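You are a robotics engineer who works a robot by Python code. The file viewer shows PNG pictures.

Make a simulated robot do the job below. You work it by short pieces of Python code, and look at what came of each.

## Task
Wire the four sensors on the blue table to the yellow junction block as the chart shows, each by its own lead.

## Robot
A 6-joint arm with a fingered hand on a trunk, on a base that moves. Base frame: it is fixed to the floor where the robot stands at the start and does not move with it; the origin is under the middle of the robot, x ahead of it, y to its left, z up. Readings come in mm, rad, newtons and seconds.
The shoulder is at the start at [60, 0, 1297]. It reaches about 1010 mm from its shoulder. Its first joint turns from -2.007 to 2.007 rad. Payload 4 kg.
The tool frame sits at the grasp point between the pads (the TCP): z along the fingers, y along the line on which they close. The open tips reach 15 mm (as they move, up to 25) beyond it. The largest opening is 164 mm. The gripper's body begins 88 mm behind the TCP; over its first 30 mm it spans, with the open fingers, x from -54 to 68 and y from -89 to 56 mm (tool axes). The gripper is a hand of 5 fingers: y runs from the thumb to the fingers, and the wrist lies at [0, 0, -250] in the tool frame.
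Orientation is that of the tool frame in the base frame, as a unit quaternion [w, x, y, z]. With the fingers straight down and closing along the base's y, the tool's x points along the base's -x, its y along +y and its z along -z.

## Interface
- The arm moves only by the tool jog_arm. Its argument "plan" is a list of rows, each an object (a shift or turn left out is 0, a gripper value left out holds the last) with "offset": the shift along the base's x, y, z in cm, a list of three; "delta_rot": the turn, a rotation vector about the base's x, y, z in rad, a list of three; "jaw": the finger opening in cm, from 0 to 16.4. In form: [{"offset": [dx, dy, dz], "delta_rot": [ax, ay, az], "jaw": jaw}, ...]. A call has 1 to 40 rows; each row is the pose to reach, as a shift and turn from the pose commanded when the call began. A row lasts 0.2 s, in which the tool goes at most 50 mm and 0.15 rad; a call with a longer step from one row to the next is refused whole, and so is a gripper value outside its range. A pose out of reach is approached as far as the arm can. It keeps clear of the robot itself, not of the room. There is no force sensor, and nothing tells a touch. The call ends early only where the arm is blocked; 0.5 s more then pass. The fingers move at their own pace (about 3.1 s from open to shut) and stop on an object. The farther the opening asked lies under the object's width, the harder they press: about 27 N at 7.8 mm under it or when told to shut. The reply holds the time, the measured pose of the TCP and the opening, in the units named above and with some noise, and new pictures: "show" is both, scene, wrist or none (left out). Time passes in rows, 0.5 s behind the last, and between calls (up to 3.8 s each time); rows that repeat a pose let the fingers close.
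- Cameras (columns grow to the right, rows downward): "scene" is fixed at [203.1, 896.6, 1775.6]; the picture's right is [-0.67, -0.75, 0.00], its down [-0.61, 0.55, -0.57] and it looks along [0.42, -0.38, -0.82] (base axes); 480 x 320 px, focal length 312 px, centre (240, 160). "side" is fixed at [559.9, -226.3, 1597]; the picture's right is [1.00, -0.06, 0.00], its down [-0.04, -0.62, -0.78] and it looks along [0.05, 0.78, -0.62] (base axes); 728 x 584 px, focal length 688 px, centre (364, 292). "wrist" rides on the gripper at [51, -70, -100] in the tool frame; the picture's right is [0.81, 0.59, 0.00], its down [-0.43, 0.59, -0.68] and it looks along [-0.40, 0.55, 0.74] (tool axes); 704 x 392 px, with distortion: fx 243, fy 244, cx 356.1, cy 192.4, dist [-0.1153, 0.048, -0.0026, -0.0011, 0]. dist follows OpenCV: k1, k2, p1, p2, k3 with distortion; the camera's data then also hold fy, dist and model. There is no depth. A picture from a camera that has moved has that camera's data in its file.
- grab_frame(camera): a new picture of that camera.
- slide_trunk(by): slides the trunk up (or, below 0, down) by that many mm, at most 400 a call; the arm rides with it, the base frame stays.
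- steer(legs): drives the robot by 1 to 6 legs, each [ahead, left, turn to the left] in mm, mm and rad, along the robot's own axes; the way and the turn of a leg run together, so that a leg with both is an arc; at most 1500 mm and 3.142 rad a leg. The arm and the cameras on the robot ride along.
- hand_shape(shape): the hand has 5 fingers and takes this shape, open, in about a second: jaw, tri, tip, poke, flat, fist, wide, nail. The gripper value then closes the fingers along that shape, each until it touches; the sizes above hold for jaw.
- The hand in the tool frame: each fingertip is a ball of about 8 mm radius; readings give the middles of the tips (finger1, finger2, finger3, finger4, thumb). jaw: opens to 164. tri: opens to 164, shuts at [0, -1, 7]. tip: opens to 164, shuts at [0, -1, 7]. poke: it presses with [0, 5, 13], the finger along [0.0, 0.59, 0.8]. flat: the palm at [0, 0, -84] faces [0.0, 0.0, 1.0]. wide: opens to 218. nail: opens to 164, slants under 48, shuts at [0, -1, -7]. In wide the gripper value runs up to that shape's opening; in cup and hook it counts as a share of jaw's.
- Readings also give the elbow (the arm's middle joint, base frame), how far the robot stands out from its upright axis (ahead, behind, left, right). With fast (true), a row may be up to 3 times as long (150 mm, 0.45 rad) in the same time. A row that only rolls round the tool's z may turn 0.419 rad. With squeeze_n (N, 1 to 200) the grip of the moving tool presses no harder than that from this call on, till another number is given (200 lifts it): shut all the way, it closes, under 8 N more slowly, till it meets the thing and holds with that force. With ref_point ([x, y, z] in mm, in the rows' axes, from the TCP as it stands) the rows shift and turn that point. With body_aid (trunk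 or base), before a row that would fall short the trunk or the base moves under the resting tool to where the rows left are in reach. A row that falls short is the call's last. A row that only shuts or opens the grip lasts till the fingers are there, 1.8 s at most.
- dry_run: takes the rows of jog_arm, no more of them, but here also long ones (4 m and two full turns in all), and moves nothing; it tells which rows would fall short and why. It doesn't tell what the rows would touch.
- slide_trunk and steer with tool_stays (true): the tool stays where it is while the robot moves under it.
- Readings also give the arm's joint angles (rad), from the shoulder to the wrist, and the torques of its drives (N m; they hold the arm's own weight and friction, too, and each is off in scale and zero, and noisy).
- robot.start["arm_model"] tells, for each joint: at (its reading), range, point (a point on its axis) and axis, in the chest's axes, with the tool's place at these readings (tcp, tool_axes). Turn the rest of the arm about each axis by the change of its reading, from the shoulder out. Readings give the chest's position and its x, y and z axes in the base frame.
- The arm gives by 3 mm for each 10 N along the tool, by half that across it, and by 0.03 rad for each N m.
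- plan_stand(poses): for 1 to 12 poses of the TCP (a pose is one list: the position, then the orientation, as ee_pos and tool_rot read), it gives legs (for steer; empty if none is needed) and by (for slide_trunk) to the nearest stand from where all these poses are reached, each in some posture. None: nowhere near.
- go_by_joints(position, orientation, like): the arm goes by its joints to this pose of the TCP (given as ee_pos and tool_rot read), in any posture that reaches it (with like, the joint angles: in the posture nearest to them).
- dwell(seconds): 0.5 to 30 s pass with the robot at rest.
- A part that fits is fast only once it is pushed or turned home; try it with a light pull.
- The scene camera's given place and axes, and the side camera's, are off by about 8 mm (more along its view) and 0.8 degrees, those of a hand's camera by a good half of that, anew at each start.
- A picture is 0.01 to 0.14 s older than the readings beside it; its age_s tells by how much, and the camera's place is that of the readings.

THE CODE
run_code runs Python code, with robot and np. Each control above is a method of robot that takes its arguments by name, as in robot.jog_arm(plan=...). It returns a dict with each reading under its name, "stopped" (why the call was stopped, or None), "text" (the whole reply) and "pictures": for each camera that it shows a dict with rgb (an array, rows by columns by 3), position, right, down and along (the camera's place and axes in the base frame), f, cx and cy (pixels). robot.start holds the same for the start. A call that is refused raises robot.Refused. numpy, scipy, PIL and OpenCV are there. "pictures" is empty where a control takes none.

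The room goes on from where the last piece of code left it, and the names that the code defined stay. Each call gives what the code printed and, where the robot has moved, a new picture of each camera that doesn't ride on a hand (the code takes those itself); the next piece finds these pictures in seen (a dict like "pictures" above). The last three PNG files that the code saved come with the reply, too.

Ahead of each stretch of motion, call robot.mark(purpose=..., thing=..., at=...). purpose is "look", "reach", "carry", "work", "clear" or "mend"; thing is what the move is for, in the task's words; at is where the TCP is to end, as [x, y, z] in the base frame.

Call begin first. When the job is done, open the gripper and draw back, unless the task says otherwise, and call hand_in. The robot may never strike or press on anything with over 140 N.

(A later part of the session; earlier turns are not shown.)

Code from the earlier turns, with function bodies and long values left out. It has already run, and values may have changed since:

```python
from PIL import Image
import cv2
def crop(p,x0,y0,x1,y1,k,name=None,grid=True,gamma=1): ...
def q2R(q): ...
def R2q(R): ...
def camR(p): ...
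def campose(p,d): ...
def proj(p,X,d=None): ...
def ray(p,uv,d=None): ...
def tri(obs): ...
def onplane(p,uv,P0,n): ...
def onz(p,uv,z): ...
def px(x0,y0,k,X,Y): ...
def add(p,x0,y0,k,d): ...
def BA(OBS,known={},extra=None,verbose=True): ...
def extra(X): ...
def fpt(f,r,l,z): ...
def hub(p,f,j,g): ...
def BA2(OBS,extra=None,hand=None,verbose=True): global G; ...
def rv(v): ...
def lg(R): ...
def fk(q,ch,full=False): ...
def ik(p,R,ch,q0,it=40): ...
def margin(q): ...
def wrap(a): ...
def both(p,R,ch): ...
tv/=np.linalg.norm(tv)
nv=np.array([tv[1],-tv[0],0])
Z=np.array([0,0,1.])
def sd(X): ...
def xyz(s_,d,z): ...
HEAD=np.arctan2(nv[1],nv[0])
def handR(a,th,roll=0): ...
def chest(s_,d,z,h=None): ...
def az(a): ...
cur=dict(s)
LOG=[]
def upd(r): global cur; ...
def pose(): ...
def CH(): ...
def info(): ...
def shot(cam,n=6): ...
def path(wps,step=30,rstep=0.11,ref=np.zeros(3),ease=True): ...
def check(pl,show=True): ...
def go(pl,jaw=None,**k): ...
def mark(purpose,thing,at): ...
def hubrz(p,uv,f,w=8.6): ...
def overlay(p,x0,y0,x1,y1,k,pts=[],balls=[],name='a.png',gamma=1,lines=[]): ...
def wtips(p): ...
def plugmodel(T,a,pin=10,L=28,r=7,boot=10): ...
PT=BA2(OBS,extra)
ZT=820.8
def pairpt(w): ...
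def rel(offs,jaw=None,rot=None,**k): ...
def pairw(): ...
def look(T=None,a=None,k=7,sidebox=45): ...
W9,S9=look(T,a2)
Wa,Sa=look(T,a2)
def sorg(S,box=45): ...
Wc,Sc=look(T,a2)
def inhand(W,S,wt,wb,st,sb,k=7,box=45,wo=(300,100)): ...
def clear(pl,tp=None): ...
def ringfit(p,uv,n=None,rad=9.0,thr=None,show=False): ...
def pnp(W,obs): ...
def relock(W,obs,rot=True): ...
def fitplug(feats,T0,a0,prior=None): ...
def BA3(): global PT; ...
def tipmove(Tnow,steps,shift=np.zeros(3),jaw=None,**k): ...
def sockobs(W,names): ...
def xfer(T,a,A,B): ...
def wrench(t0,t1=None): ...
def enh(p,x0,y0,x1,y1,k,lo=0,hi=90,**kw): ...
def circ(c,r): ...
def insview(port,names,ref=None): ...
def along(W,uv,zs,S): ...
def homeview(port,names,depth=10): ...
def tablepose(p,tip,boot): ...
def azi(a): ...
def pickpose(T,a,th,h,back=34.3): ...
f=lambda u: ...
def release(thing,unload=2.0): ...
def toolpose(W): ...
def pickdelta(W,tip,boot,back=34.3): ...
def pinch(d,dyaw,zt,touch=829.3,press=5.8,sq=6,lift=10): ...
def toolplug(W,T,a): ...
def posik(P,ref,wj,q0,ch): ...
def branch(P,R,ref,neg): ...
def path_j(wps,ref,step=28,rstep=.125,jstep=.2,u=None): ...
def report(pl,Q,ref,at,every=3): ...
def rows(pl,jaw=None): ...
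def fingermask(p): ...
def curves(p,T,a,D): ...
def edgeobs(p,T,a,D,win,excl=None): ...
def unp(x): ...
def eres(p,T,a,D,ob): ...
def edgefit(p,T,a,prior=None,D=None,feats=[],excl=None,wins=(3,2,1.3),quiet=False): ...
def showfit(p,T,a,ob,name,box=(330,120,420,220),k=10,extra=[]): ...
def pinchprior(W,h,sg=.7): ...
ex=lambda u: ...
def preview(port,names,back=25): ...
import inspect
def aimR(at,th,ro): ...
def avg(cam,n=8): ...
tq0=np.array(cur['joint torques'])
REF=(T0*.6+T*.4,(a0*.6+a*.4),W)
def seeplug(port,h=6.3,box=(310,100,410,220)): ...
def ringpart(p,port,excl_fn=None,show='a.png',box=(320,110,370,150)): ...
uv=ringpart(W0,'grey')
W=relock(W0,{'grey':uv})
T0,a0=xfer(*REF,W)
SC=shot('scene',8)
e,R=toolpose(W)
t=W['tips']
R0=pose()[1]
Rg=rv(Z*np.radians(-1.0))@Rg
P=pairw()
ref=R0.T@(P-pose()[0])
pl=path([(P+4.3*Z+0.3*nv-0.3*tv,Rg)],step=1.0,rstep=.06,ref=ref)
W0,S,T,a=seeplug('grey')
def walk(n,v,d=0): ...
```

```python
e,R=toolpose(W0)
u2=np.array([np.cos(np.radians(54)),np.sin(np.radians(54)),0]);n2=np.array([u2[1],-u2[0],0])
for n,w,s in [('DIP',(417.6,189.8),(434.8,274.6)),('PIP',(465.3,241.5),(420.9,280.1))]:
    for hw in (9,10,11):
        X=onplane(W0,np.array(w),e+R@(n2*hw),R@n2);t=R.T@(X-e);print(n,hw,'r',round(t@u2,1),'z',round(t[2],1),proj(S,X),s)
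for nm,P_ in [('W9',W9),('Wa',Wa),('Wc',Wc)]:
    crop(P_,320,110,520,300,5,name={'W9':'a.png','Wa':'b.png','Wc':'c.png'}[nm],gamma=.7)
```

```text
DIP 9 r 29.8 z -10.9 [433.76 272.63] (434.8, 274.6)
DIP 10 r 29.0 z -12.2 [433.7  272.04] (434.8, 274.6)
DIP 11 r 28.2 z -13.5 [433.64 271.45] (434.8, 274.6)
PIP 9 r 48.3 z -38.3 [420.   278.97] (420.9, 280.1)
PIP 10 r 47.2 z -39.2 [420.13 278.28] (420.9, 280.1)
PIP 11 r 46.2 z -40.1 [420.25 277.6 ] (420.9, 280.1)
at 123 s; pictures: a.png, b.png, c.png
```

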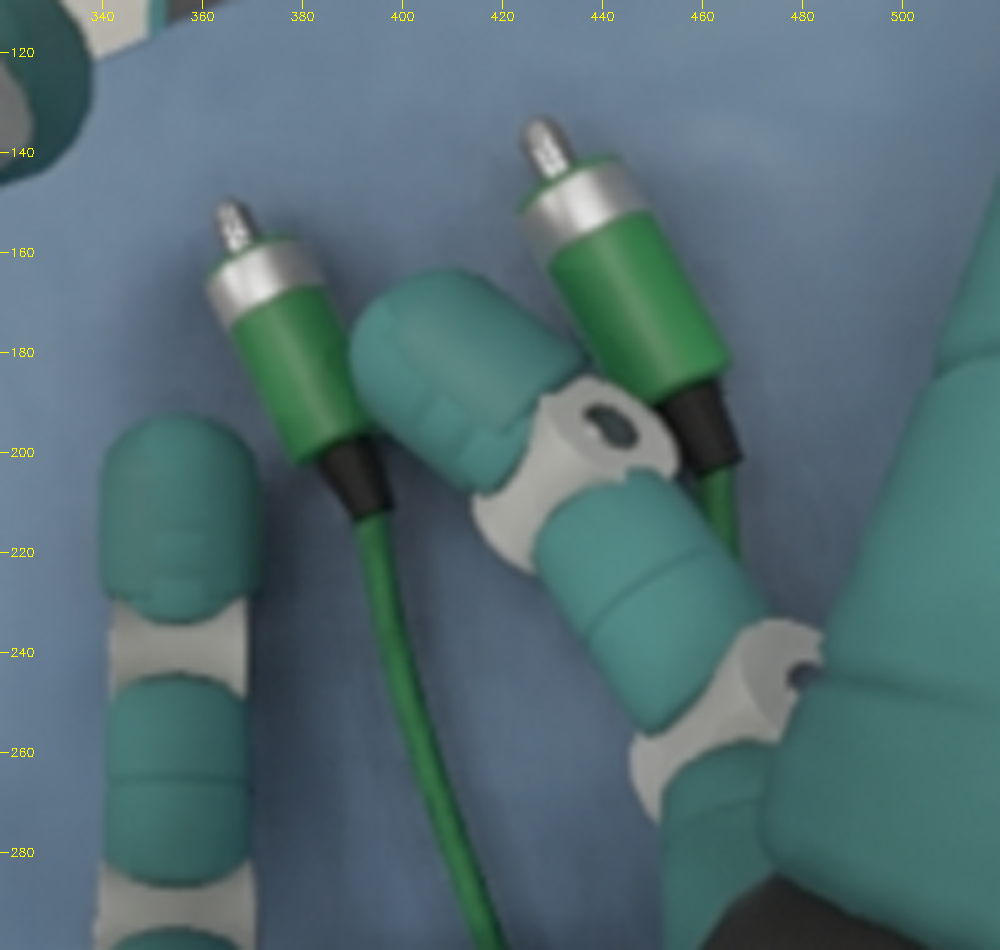

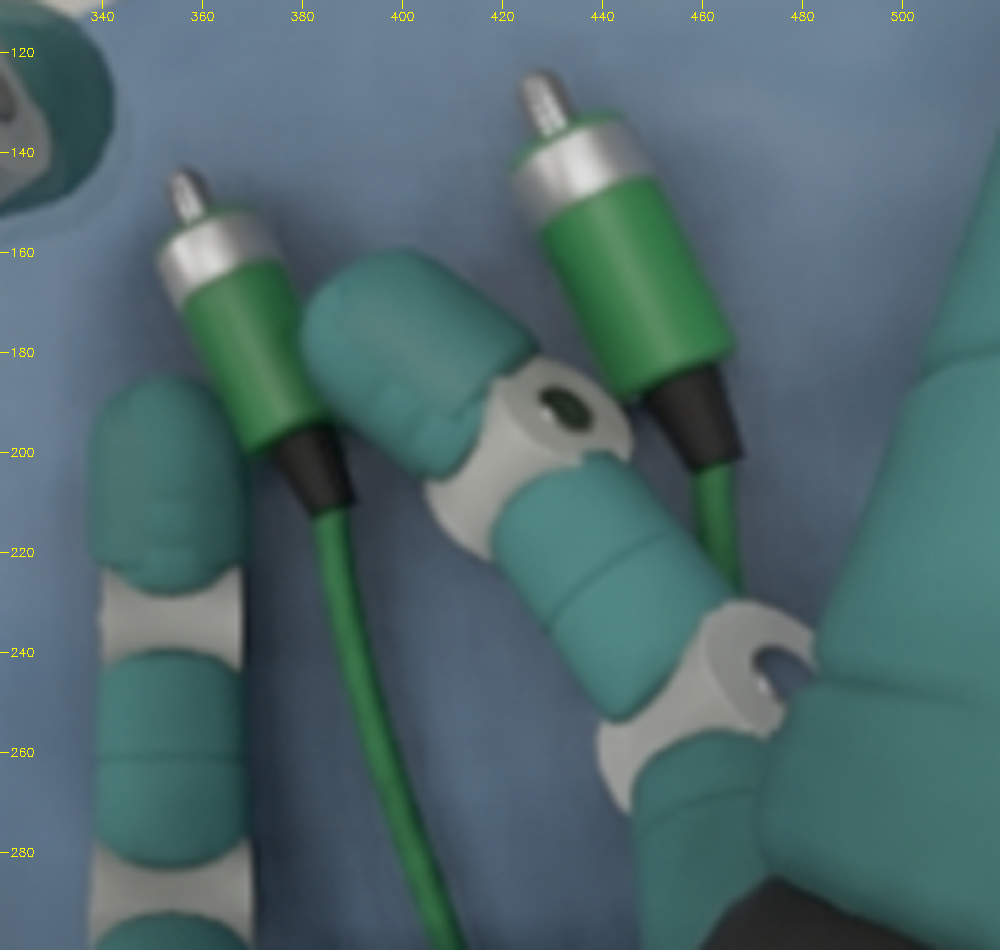

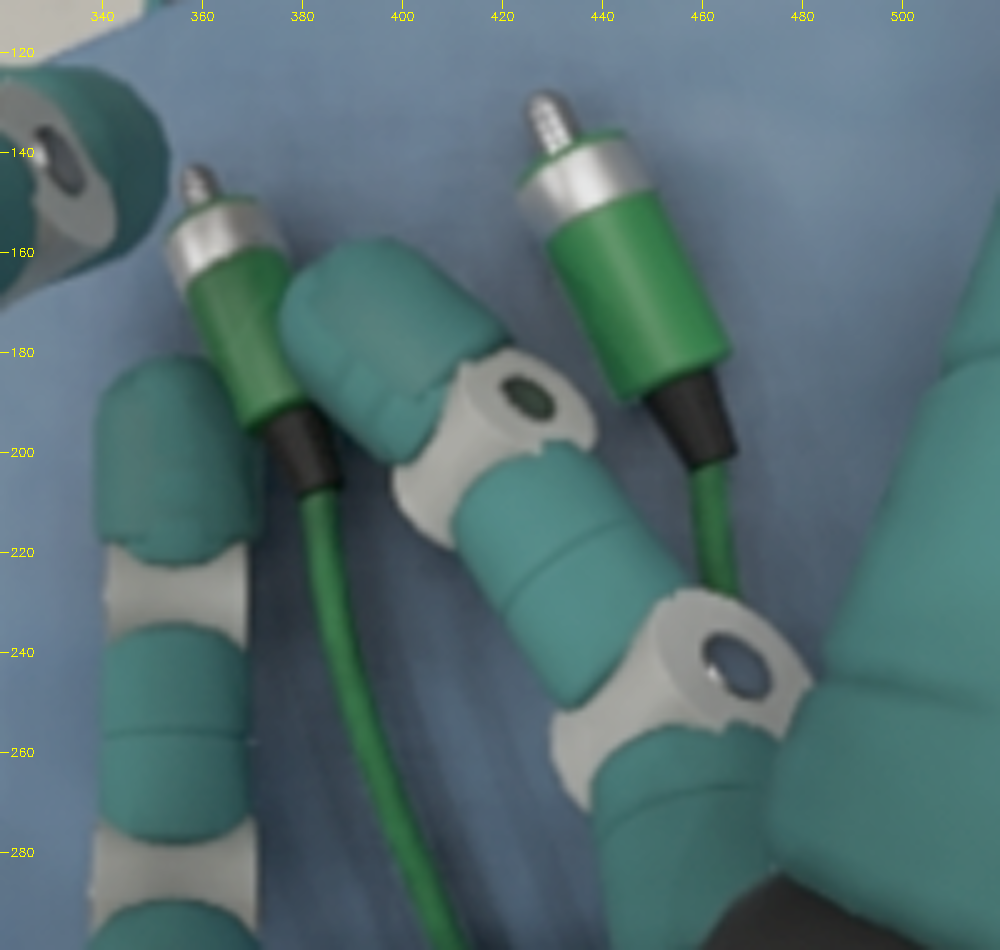

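```python
for i,r in enumerate(LOG):
    if 'fingertips' in r:
        t=np.array(r['fingertips']);e_=np.array(r['ee_pos']);R_=q2R(r['tool_rot']);pz=sd(e_+R_@((t[1]+t[2])/2))
        print(i,r['time_s'],r['width'],pz.round(1),'th',np.degrees(np.arccos(-R_[2,2])).round(),t[[1,2]].tolist(),t[4,1:].tolist(),t[0].round().tolist())
```

```text
0 2.1 164.0 [ 257.3  394.6 1128.7] th 0.0 [[53.4, 73.0, 6.7], [-52.4, 72.9, 7.1]] [-89.9, 7.7] [86.0, -28.0, 7.0]
1 3.0 164.0 [ 258.5  393.7 1127.2] th 0.0 [[53.4, 73.0, 6.7], [-52.4, 72.9, 7.1]] [-89.9, 7.7] [109.0, -36.0, -7.0]
2 4.5 163.8 [ 219.6  341.2 1126.5] th 0.0 [[53.4, 73.0, 6.7], [-52.4, 72.9, 7.1]] [-89.9, 7.7] [112.0, -37.0, -11.0]
3 9.3 52.5 [-108.2  375.2  892.1] th 58.0 [[19.6, 28.4, 6.4], [-20.6, 28.5, 6.1]] [-34.0, 7.1] [112.0, -37.0, -11.0]
4 10.6 45.9 [-108.7  387.8  842.7] th 52.0 [[17.1, 25.1, 7.2], [-17.5, 25.0, 7.0]] [-31.9, 5.8] [107.0, -35.0, -5.0]
5 11.4 46.1 [-110.5  388.1  829.8] th 52.0 [[18.3, 24.5, 6.2], [-17.5, 25.0, 7.0]] [-31.9, 5.8] [107.0, -35.0, -5.0]
6 12.3 37.4 [-112.   392.6  838.9] th 52.0 [[8.9, 12.3, 0.9], [-9.0, 12.1, 1.0]] [-13.1, -0.7] [108.0, -35.0, -6.0]
7 13.2 42.5 [-110.9  389.1  839.9] th 52.0 [[16.6, 24.1, 5.8], [-16.6, 23.8, 6.2]] [-29.2, 7.8] [113.0, -36.0, -11.0]
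8 14.2 42.0 [-110.6  389.1  829.9] th 52.0 [[16.8, 22.5, 5.9], [-17.0, 22.5, 5.9]] [-29.2, 7.8] [113.0, -36.0, -11.0]
9 17.1 0.0 [-113.3  407.7  840.3] th 52.0 [[7.3, 2.2, 9.7], [-7.5, 4.2, 6.8]] [-5.0, 6.0] [101.0, -33.0, -2.0]
10 18.5 41.4 [-114.   403.8  840.2] th 52.0 [[17.0, 23.0, 5.9], [-16.8, 22.2, 6.7]] [-28.7, 6.9] [112.0, -37.0, -11.0]
11 20.0 34.4 [-114.1  406.2  832.3] th 52.0 [[12.3, 15.1, 4.2], [-12.6, 15.2, 3.5]] [-20.9, 3.2] [109.0, -35.0, -8.0]
12 20.8 34.5 [-114.5  408.2  830.6] th 52.0 [[13.5, 17.9, 7.0], [-14.0, 18.9, 6.0]] [-26.3, 6.1] [112.0, -37.0, -11.0]
13 22.7 25.6 [-114.8  409.2  830.4] th 52.0 [[12.5, 15.6, 6.7], [-13.4, 16.3, 7.2]] [-20.9, 6.0] [111.0, -36.0, -10.0]
14 23.2 25.9 [-115.   409.3  830.7] th 52.0 [[12.5, 15.6, 6.7], [-13.4, 16.3, 7.2]] [-20.9, 6.0] [112.0, -36.0, -11.0]
15 26.3 17.0 [-114.4  407.9  839.1] th 52.0 [[12.4, 15.8, 8.0], [-12.1, 15.9, 7.7]] [-16.3, 6.1] [112.0, -37.0, -11.0]
16 33.7 16.9 [ 61.6  55.5 868.3] th 58.0 [[11.6, 13.1, 7.0], [-10.3, 14.8, 6.8]] [-16.3, 6.1] [113.0, -37.0, -11.0]
17 35.0 17.0 [ 62.6  32.1 867.4] th 56.0 [[11.6, 13.1, 7.0], [-10.3, 14.8, 6.8]] [-16.3, 6.1] [113.0, -37.0, -11.0]
18 36.0 16.9 [ 63.6  27.1 867.1] th 56.0 [[10.9, 14.2, 6.9], [-11.6, 12.9, 6.4]] [-16.3, 6.1] [113.0, -37.0, -11.0]
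19 36.7 16.9 [ 64.5  27.  866.1] th 55.0 [[10.9, 14.2, 6.9], [-11.6, 12.9, 6.4]] [-16.3, 6.1] [113.0, -37.0, -11.0]
20 37.8 16.9 [ 63.9  27.5 870.4] th 60.0 [[10.8, 15.2, 7.2], [-11.6, 12.9, 6.4]] [-16.3, 6.1] [113.0, -37.0, -11.0]
21 38.7 17.0 [ 58.5  24.  874.9] th 63.0 [[5.5, 16.1, 5.8], [-2.7, 4.7, 0.6]] [-16.3, 6.1] [113.0, -37.0, -11.0]
22 40.5 47.5 [ 62.5  41.6 865.3] th 64.0 [[19.0, 25.7, 7.0], [-18.6, 26.8, 6.8]] [-31.9, 7.5] [113.0, -37.0, -11.0]
23 41.8 42.3 [ 64.5  35.3 840.3] th 69.0 [[17.3, 23.7, 5.8], [-17.2, 23.9, 6.2]] [-28.2, 6.2] [112.0, -36.0, -10.0]
24 49.8 8.4 [ 64.5  22.  855.9] th 69.0 [[8.6, 9.8, 7.3], [-7.0, 8.7, 7.1]] [-13.1, 7.2] [100.0, -32.0, -2.0]
25 50.9 8.5 [ 64.4  20.5 854.7] th 69.0 [[6.1, 10.9, 7.0], [-6.6, 9.6, 6.1]] [-13.1, 7.2] [89.0, -29.0, 5.0]
26 51.5 8.5 [ 64.3  18.7 854.8] th 69.0 [[6.1, 10.9, 7.0], [-6.6, 9.6, 6.1]] [-12.3, 6.8] [89.0, -29.0, 5.0]
27 52.0 8.6 [ 63.6  16.4 854.9] th 69.0 [[7.1, 10.2, 7.8], [-7.6, 10.5, 6.8]] [-12.3, 5.5] [90.0, -28.0, 5.0]
28 52.6 8.2 [ 63.4  17.6 854.5] th 69.0 [[7.1, 10.2, 7.8], [-7.3, 8.9, 7.7]] [-12.3, 5.5] [89.0, -28.0, 5.0]
29 53.1 8.0 [ 65.6  19.2 855.8] th 69.0 [[7.1, 10.2, 7.8], [-7.3, 8.9, 7.7]] [-12.7, 7.1] [89.0, -28.0, 5.0]
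30 55.1 42.7 [ 65.2  34.5 846.5] th 69.0 [[17.1, 23.6, 6.2], [-17.8, 22.7, 7.6]] [-29.2, 6.0] [114.0, -37.0, -11.0]
31 62.7 42.4 [-60.5 394.4 844.7] th 49.0 [[17.1, 23.6, 6.2], [-17.8, 22.7, 7.6]] [-29.2, 6.0] [114.0, -37.0, -11.0]
32 72.9 24.1 [-58.6 399.2 846.5] th 49.0 [[12.9, 13.5, 4.6], [-12.1, 11.7, 5.0]] [-14.9, 2.6] [89.0, -28.0, 5.0]
33 86.5 24.0 [200.4  58.1 862.1] th 50.0 [[12.7, 12.6, 4.3], [-12.1, 11.7, 5.0]] [-14.9, 2.6] [89.0, -28.0, 5.0]
34 98.8 24.0 [202.9  49.9 863.4] th 52.0 [[12.7, 12.6, 4.3], [-12.1, 11.7, 5.0]] [-14.9, 2.6] [89.0, -28.0, 5.0]
35 103.5 24.0 [198.2  37.2 866. ] th 44.0 [[12.7, 12.6, 4.3], [-12.1, 11.7, 5.0]] [-14.9, 2.6] [89.0, -28.0, 5.0]
36 114.7 24.0 [200.1  34.2 864.4] th 44.0 [[12.7, 12.6, 4.3], [-12.4, 13.7, 4.4]] [-14.9, 2.6] [89.0, -28.0, 5.0]
37 123.5 21.1 [200.4  28.9 870.1] th 57.0 [[7.6, 11.1, 3.5], [-8.4, 11.3, 4.1]] [-13.0, 3.4] [89.0, -28.0, 5.0]
at 123 s; pictures: none, as the robot has not moved
```

```python
for n,p_,uv in [('band boundary',S,(433.6,280.9)),('rear face',S,(424.6,284.0)),('w band',W0,(381.5,205.5)),('w rear',W0,(402,226.5)),('w boot end',W0,(413,236.5))]:
    print(n,sd(onz(p_,np.array(uv),ZT+6.8)))
b=onz(S,np.array((424.6,284.0)),ZT+6.8);f=onz(S,np.array((433.6,280.9)),ZT+6.8)
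a=(f-b)/np.linalg.norm(f-b);print(np.degrees(wrap(azi(a)-HEAD)))
a=rv(Z*np.radians(3))@nv;T=(b+f)/2+a*28
overlay(S,405,260,455,300,20,lines=plugmodel(T,a),name='a.png',gamma=.7)
overlay(W0,350,170,450,270,10,lines=plugmodel(T,a),name='b.png',gamma=.6);print(sd(T))
```

```text
band boundary [206.34  31.38 827.6 ]
rear face [203.71  50.86 827.6 ]
w band [218.29  33.96 827.6 ]
w rear [209.87  54.32 827.6 ]
w boot end [205.32  63.66 827.6 ]
7.70324634918118
[206.49  13.16 827.6 ]
at 123 s; pictures: a.png, b.png
```

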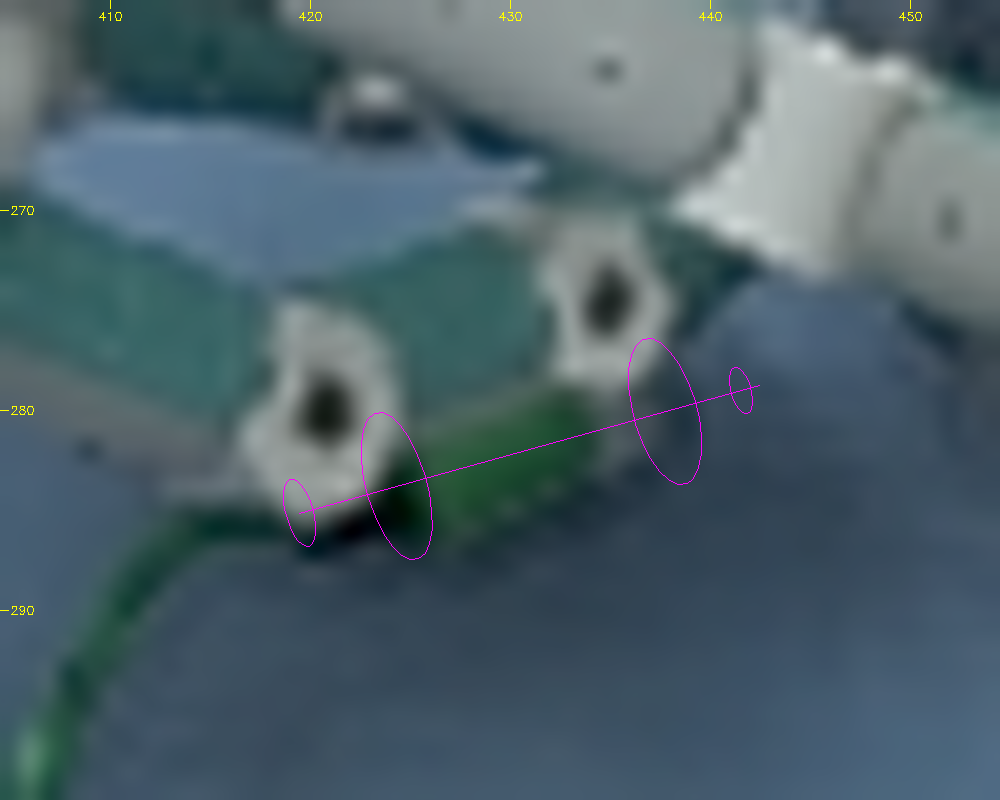

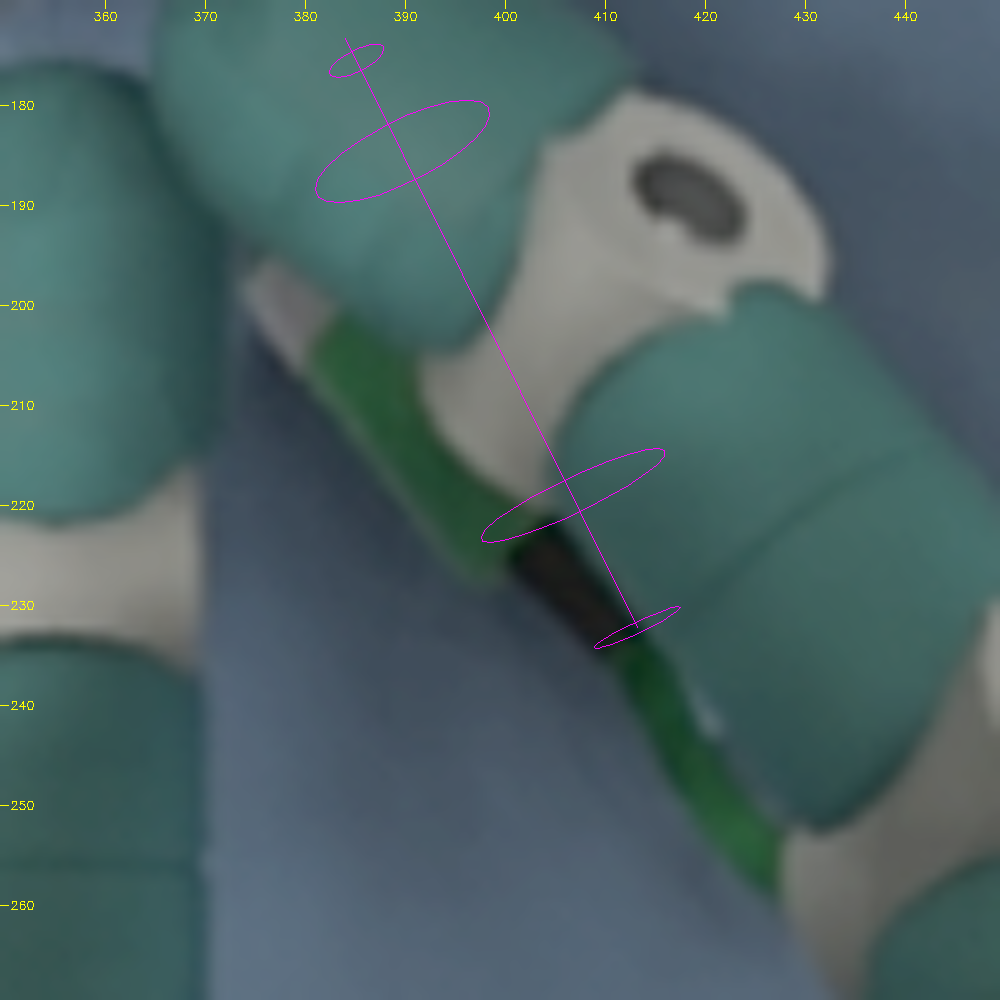

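```python
a=rv(Z*np.radians(15))@nv;b=onz(W0,np.array((411.3,233.3)),ZT+6.8);T=b+48*a;print(sd(T))
ah=rv(Z*np.radians(9))@nv
P,_=pickpose(T,a,48,14);Rg=handR(ah,np.radians(48))
pl=path([(P,Rg)],step=7,rstep=.06,ref=pairpt(42));check(pl)
tp42=np.array([[112,-36,-11],[17,23.5,6.5],[-17,23.5,6.5],[-112,-36,-11],[0,-29,7]])
for p_,R_ in pl: print([sd(p_+R_@t).round().tolist() for t in tp42])
mark('mend','dropped green lead plug',pl[-1][0])
go(pl,jaw=[26,34]+[42]*(len(pl)-2),squeeze_n=12)
W,S=look(T,a)
```

```text
[217.96  14.87 827.6 ]
rows 6 margin deg 9.1 err 0.0 max dq 0.04 min|j6| 28.0 end q [-35.  69.   0.  87.  44. -28. 158.] wrist min d,z 223.0 1019.0
[[86.0, 18.0, 910.0], [185.0, 35.0, 856.0], [219.0, 35.0, 858.0], [310.0, 15.0, 923.0], [199.0, 5.0, 900.0]]
[[89.0, 15.0, 908.0], [186.0, 38.0, 853.0], [220.0, 39.0, 855.0], [313.0, 21.0, 917.0], [202.0, 7.0, 896.0]]
[[93.0, 12.0, 905.0], [188.0, 41.0, 850.0], [222.0, 43.0, 851.0], [316.0, 27.0, 912.0], [206.0, 10.0, 892.0]]
[[96.0, 10.0, 903.0], [189.0, 44.0, 847.0], [223.0, 47.0, 848.0], [319.0, 33.0, 907.0], [209.0, 12.0, 888.0]]
[[100.0, 8.0, 900.0], [191.0, 47.0, 844.0], [225.0, 51.0, 845.0], [322.0, 39.0, 901.0], [212.0, 14.0, 884.0]]
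[[102.0, 7.0, 899.0], [192.0, 48.0, 843.0], [225.0, 53.0, 843.0], [323.0, 42.0, 899.0], [214.0, 15.0, 882.0]]
t 125.1 stopped None tcp [749.6 772.2 864.9] sd [210.64  39.24 864.9 ] w 42.6 q [-35.  69.   0.  87.  43. -28. 158.] 
 tips [[109.6, -35.2, -8.0], [16.7, 23.3, 7.2], [-17.1, 22.7, 6.7], [-111.1, -37.0, -11.0], [0.0, -28.1, 5.5]] 
 torq [-1.38, -27.99, 0.71, -6.92, -0.21, -0.91, -0.11]
 miss [ 0.36  0.66 -0.18] [ 0.04 -0.21 -0.01]
at 125 s; pictures: scene, side, a.png, b.png
```

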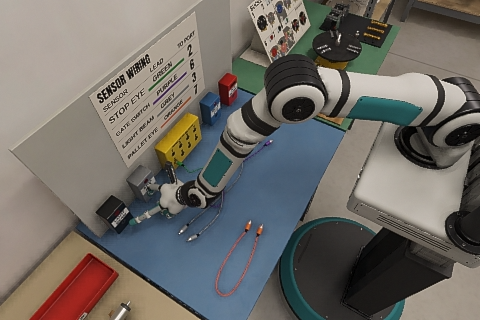

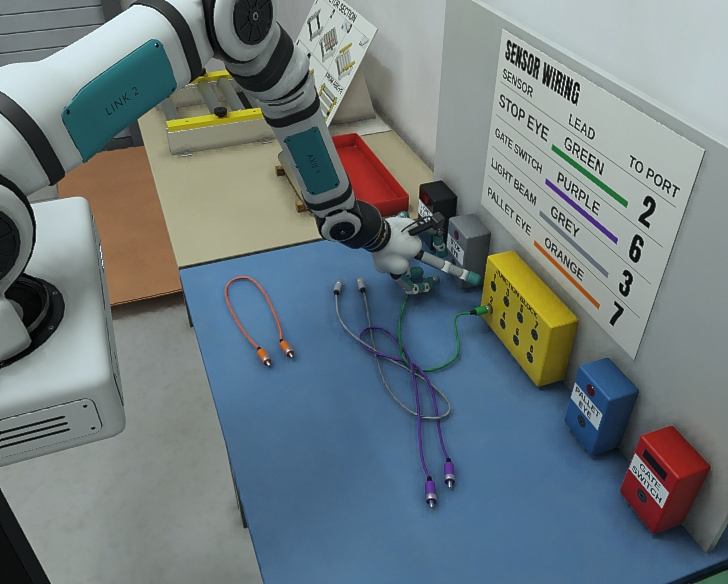

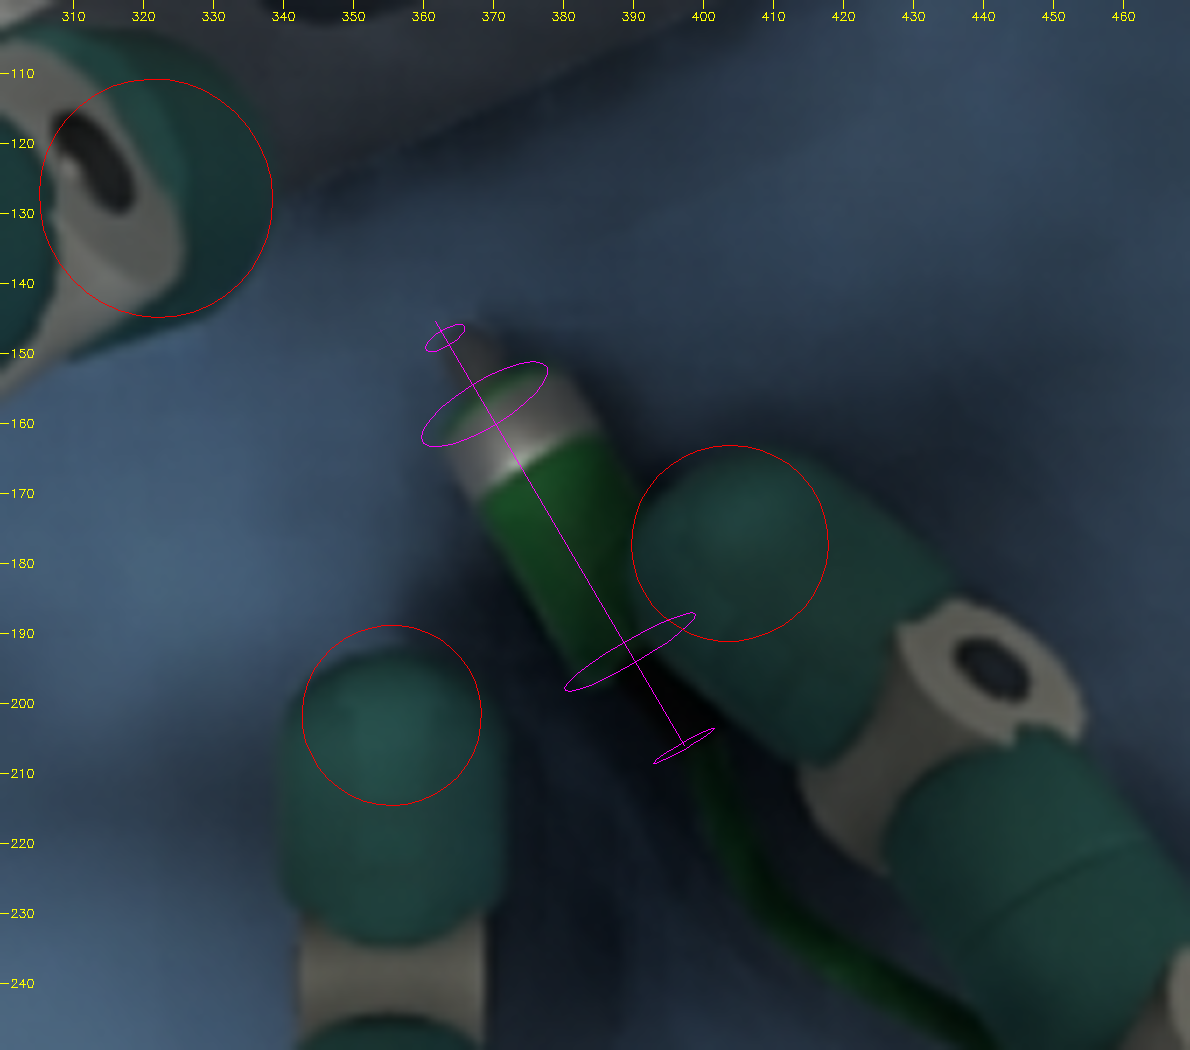

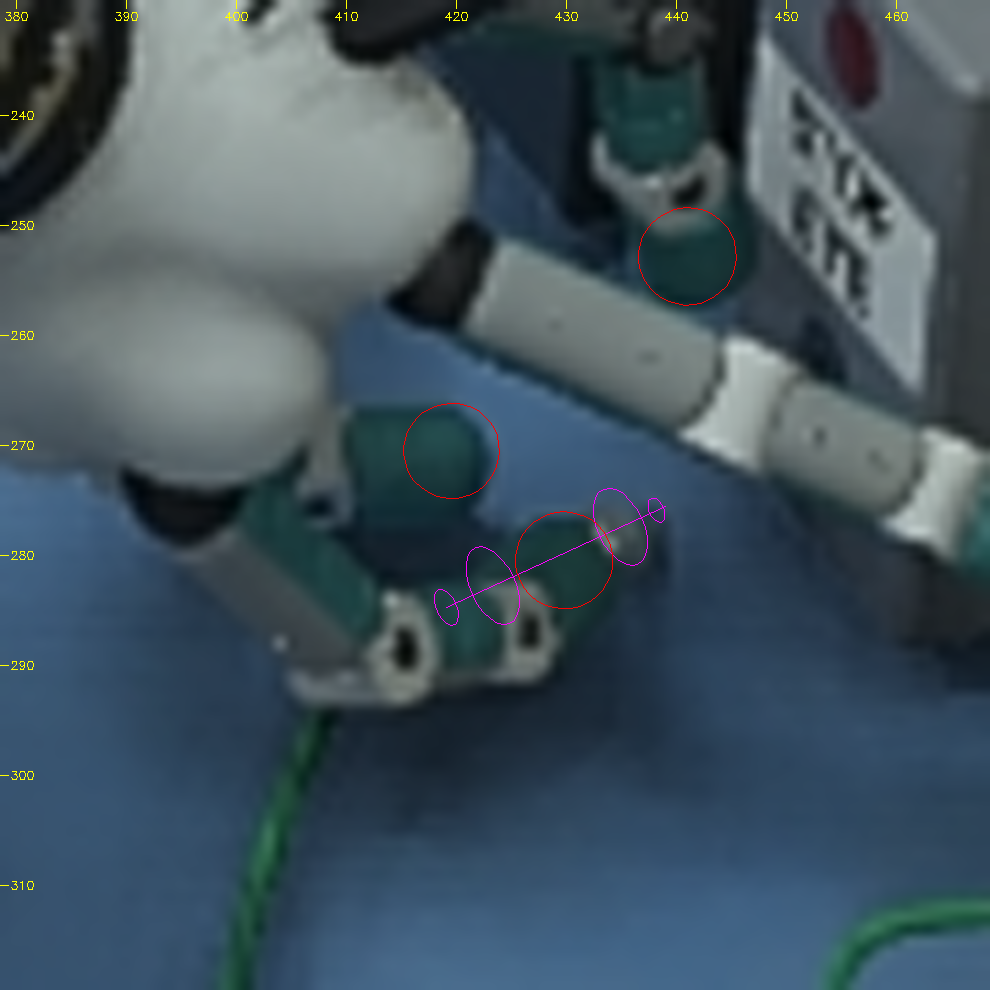

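```python
tprior=lambda T,a:np.array([(T[2]-ZT-6.8)/.1,a[2]/.003])
T,a=tablepose(W,np.array([364.5,145.5]),np.array([400,205.5]))
T,a,ob=edgefit(W,T,a,prior=tprior)
showfit(W,T,a,ob,'a.png',box=(340,130,430,220),k=10)
def pickd(W,T,a,back=34.3):
    e,R=toolpose(W);P=e+R@pairpt(42)
    d=T-(back+2.0)*a-P;d[2]=0
    fw=R@[0,-1,1];dyaw=wrap(azi(a)-azi(fw))
    zt=(P[2]+(W['pose'][0]+W['pose'][1]@pairpt(42))[2])/2
    print('shift along',round(d@a,1),'left',round(d@np.cross(Z,a),1),'yaw',np.degrees(dyaw).round(1),'pair z',round(zt,1),round(P[2],1));return d,dyaw,zt
d,dyaw,zt=pickd(W,T,a)
```

```text
tip [216.    15.45 827.8 ] len 47.3 az rel 15.1
fit: tip [216.77  15.93 827.59] yaw 16.0 pitch 0.0 n 47 rms 0.28 sig [0.13 0.18 0.1 ] [0.37 0.17]
shift along -0.8 left -3.0 yaw 7.1 pair z 842.9 842.7
at 125 s; pictures: a.png
```

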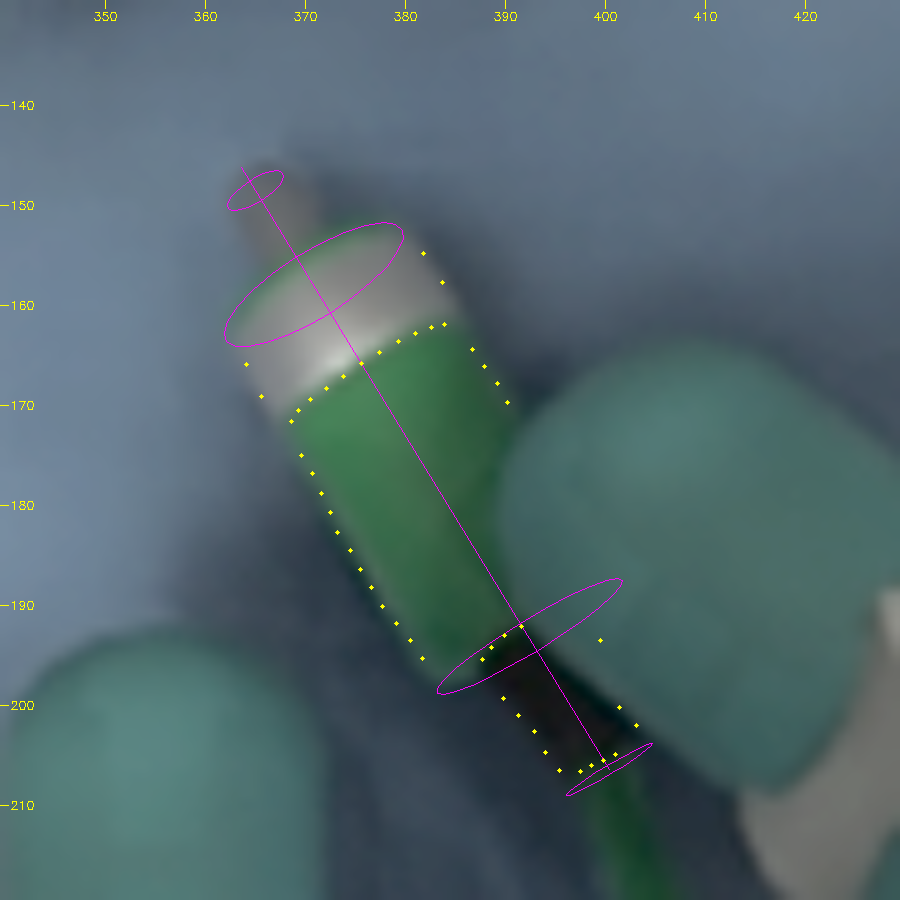

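```python
mark('mend','dropped green lead plug',pose()[0]+d-Z*20)
pinch(d,np.radians(6.2),zt,touch=829.3,press=6.8,sq=12,lift=0)
print('pair',sd(pairw()))
W1=shot('wrist',3);T1,a1,ob=edgefit(W1,T,a,prior=tprior);toolplug(W1,T1,a1)
showfit(W1,T1,a1,ob,'a.png',box=(330,120,430,220),k=10)
```

```text
t 129.4 stopped None tcp [747.7 769.1 846.8] sd [208.23  41.96 846.8 ] w 17.6 q [-32.  71.   0.  87.  28. -28. 167.] 
 tips [[95.1, -31.5, 3.1], [11.5, 8.0, 4.9], [-11.4, 8.5, 5.3], [-90.4, -29.0, 5.7], [0.6, -7.2, 1.2]] 
 torq [-1.01, -27.74, 0.91, -6.89, -0.16, -1.05, -0.08]
pair [207.77  43.67 837.26]
fit: tip [218.26  12.53 827.59] yaw 15.5 pitch 0.0 n 13 rms 0.44 sig [1.02 0.62 0.1 ] [0.58 0.17]
tip in tool [-0.58 -6.16 34.71] theta 48.0 yaw -0.3 pinch behind tip 31.6 pair above axis 9.1 lat 0.5
at 130 s; pictures: scene, side, a.png
```

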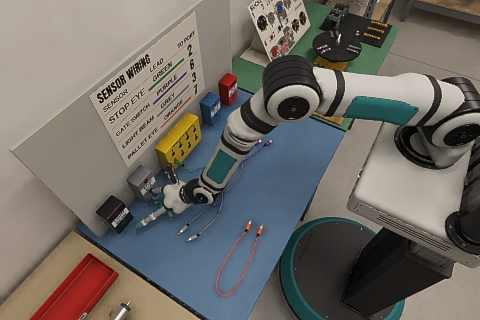

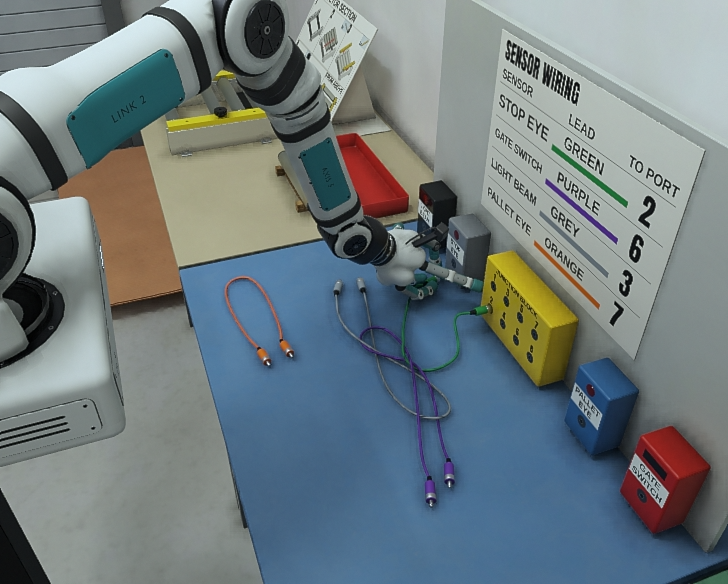

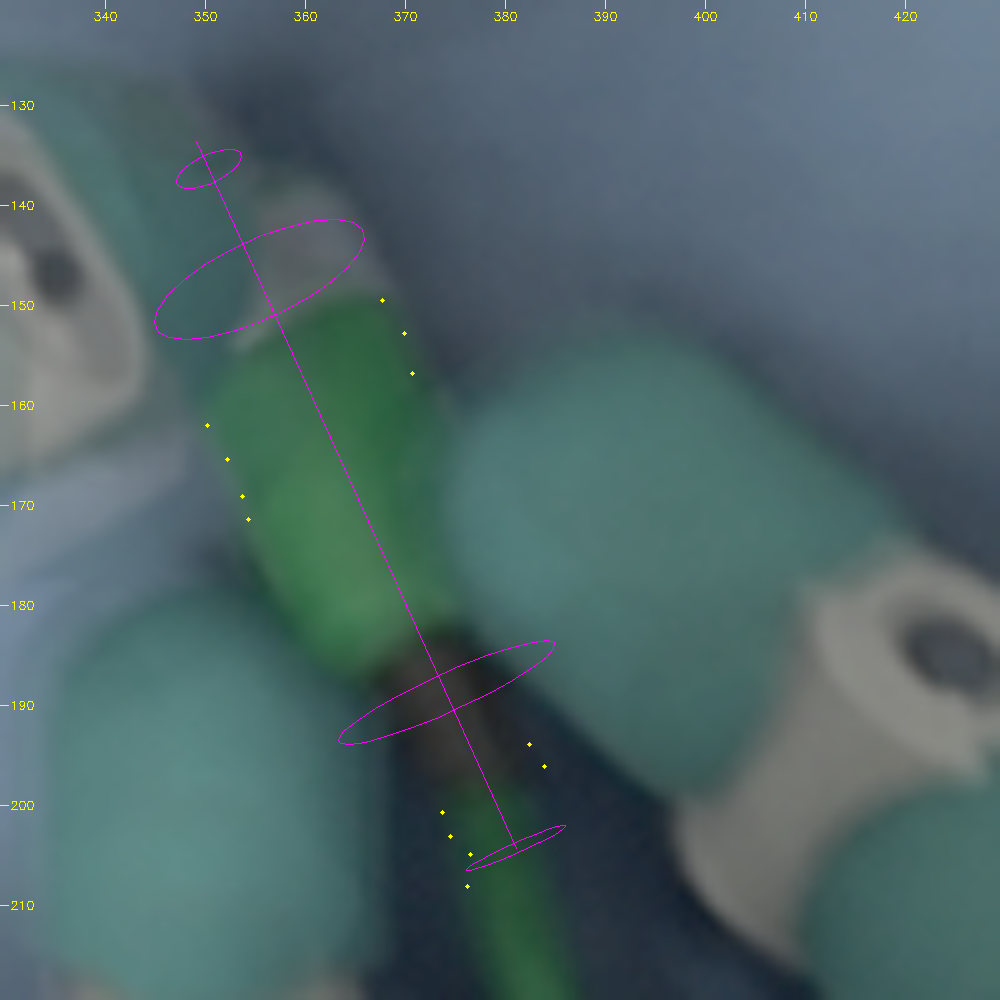

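```python
r=upd(robot.dwell(seconds=0.5));info();print('pair',sd(pairw()))
W1=shot('wrist',3);S1=shot('side',4)
overlay(W1,320,110,430,220,9,balls=[(t,8) for t in wtips(W1)],name='a.png',gamma=.6)
overlay(S1,400,255,455,305,20,lines=plugmodel(T,a),balls=[(t,8) for t in wtips(S1)],name='b.png',gamma=.6);
```

```text
t 130.2 stopped None tcp [747.8 769.3 847.3] sd [208.39  41.8  847.3 ] w 16.3 q [-32.  71.   0.  87.  28. -28. 167.] 
 tips [[111.7, -36.4, -10.8], [11.5, 14.1, 8.2], [-12.1, 14.4, 8.1], [-112.4, -35.7, -10.3], [-0.6, -15.6, 6.1]] 
 torq [-0.88, -25.64, 0.78, -6.02, 0.04, -0.72, -0.09]
pair [207.82  45.26 831.26]
at 130 s; pictures: scene, side, a.png, b.png
```

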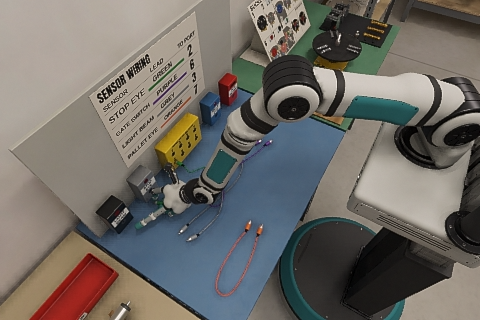

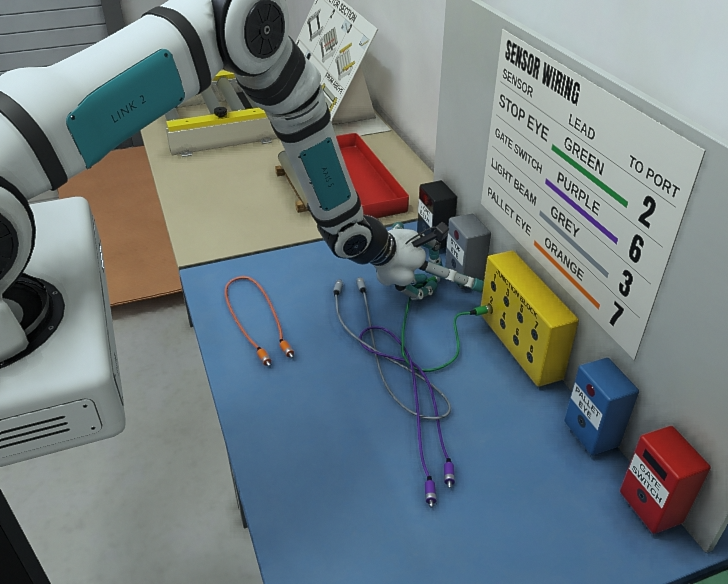

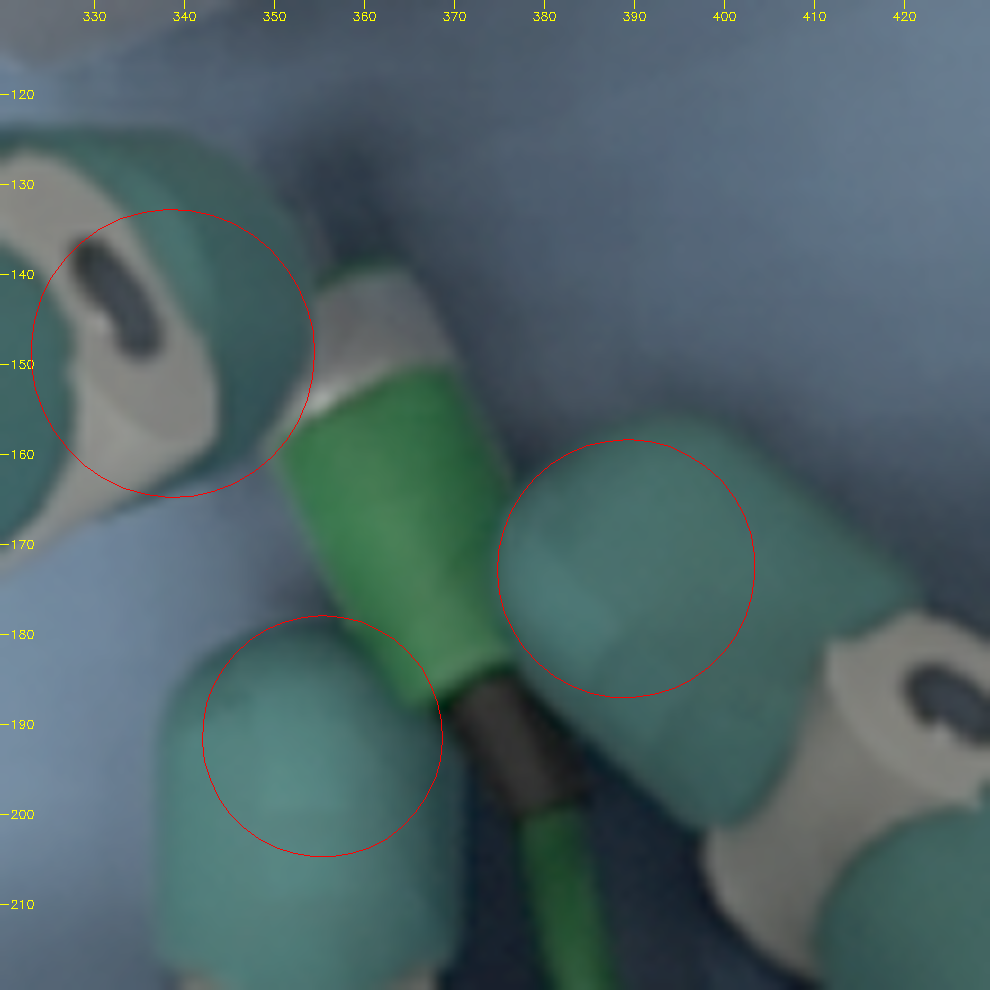

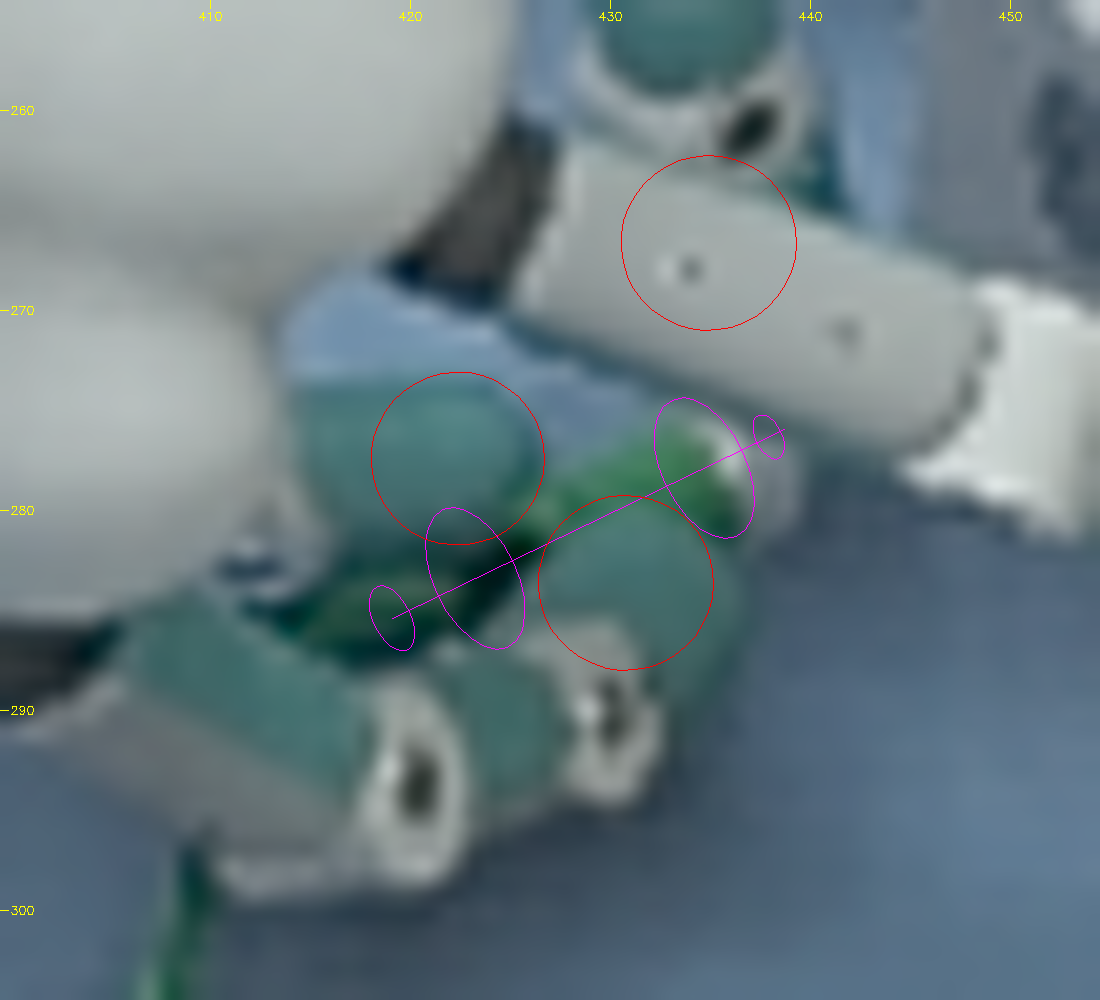

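```python
T1,a1=tablepose(W1,np.array([349.5,131.]),np.array([381,200]))
T1,a1,ob=edgefit(W1,T1,a1,prior=tprior);Tt,at=toolplug(W1,T1,a1)
T2,a2,ob2=edgefit(W1,T1,a1);toolplug(W1,T2,a2)
T2,a2,ob2=edgefit(W1,T1,a1,prior=pinchprior(W1,3.5,2));toolplug(W1,T2,a2)
showfit(W1,T1,a1,ob,'a.png',box=(330,120,430,220),k=10)
overlay(S1,400,255,455,305,20,lines=plugmodel(T1,a1),name='b.png',gamma=.6);
```

```text
tip [218.1   10.39 827.8 ] len 47.2 az rel 15.7
fit: tip [218.79  10.6  827.58] yaw 16.1 pitch 0.0 n 38 rms 0.19 sig [0.13 0.18 0.1 ] [0.4  0.17]
tip in tool [-0.46 -7.03 36.4 ] theta 48.0 yaw -0.8 pinch behind tip 35.2 pair above axis 3.1 lat -0.3
fit: tip [218.8  10.1 827.6] yaw 14.9 pitch 2.6 n 39 rms 0.2 sig [0.41 0.4  1.3 ] [1.18 2.89]
tip in tool [-0.33 -7.38 36.74] theta 45.4 yaw 0.4 pinch behind tip 35.5 pair above axis 4.7 lat 0.3
fit: tip [218.89  10.22 827.31] yaw 15.2 pitch 1.7 n 39 rms 0.2 sig [0.41 0.35 1.16] [1.11 2.7 ]
tip in tool [-0.45 -7.1  36.87] theta 46.4 yaw 0.0 pinch behind tip 35.5 pair above axis 4.4 lat 0.2
at 130 s; pictures: a.png, b.png
```

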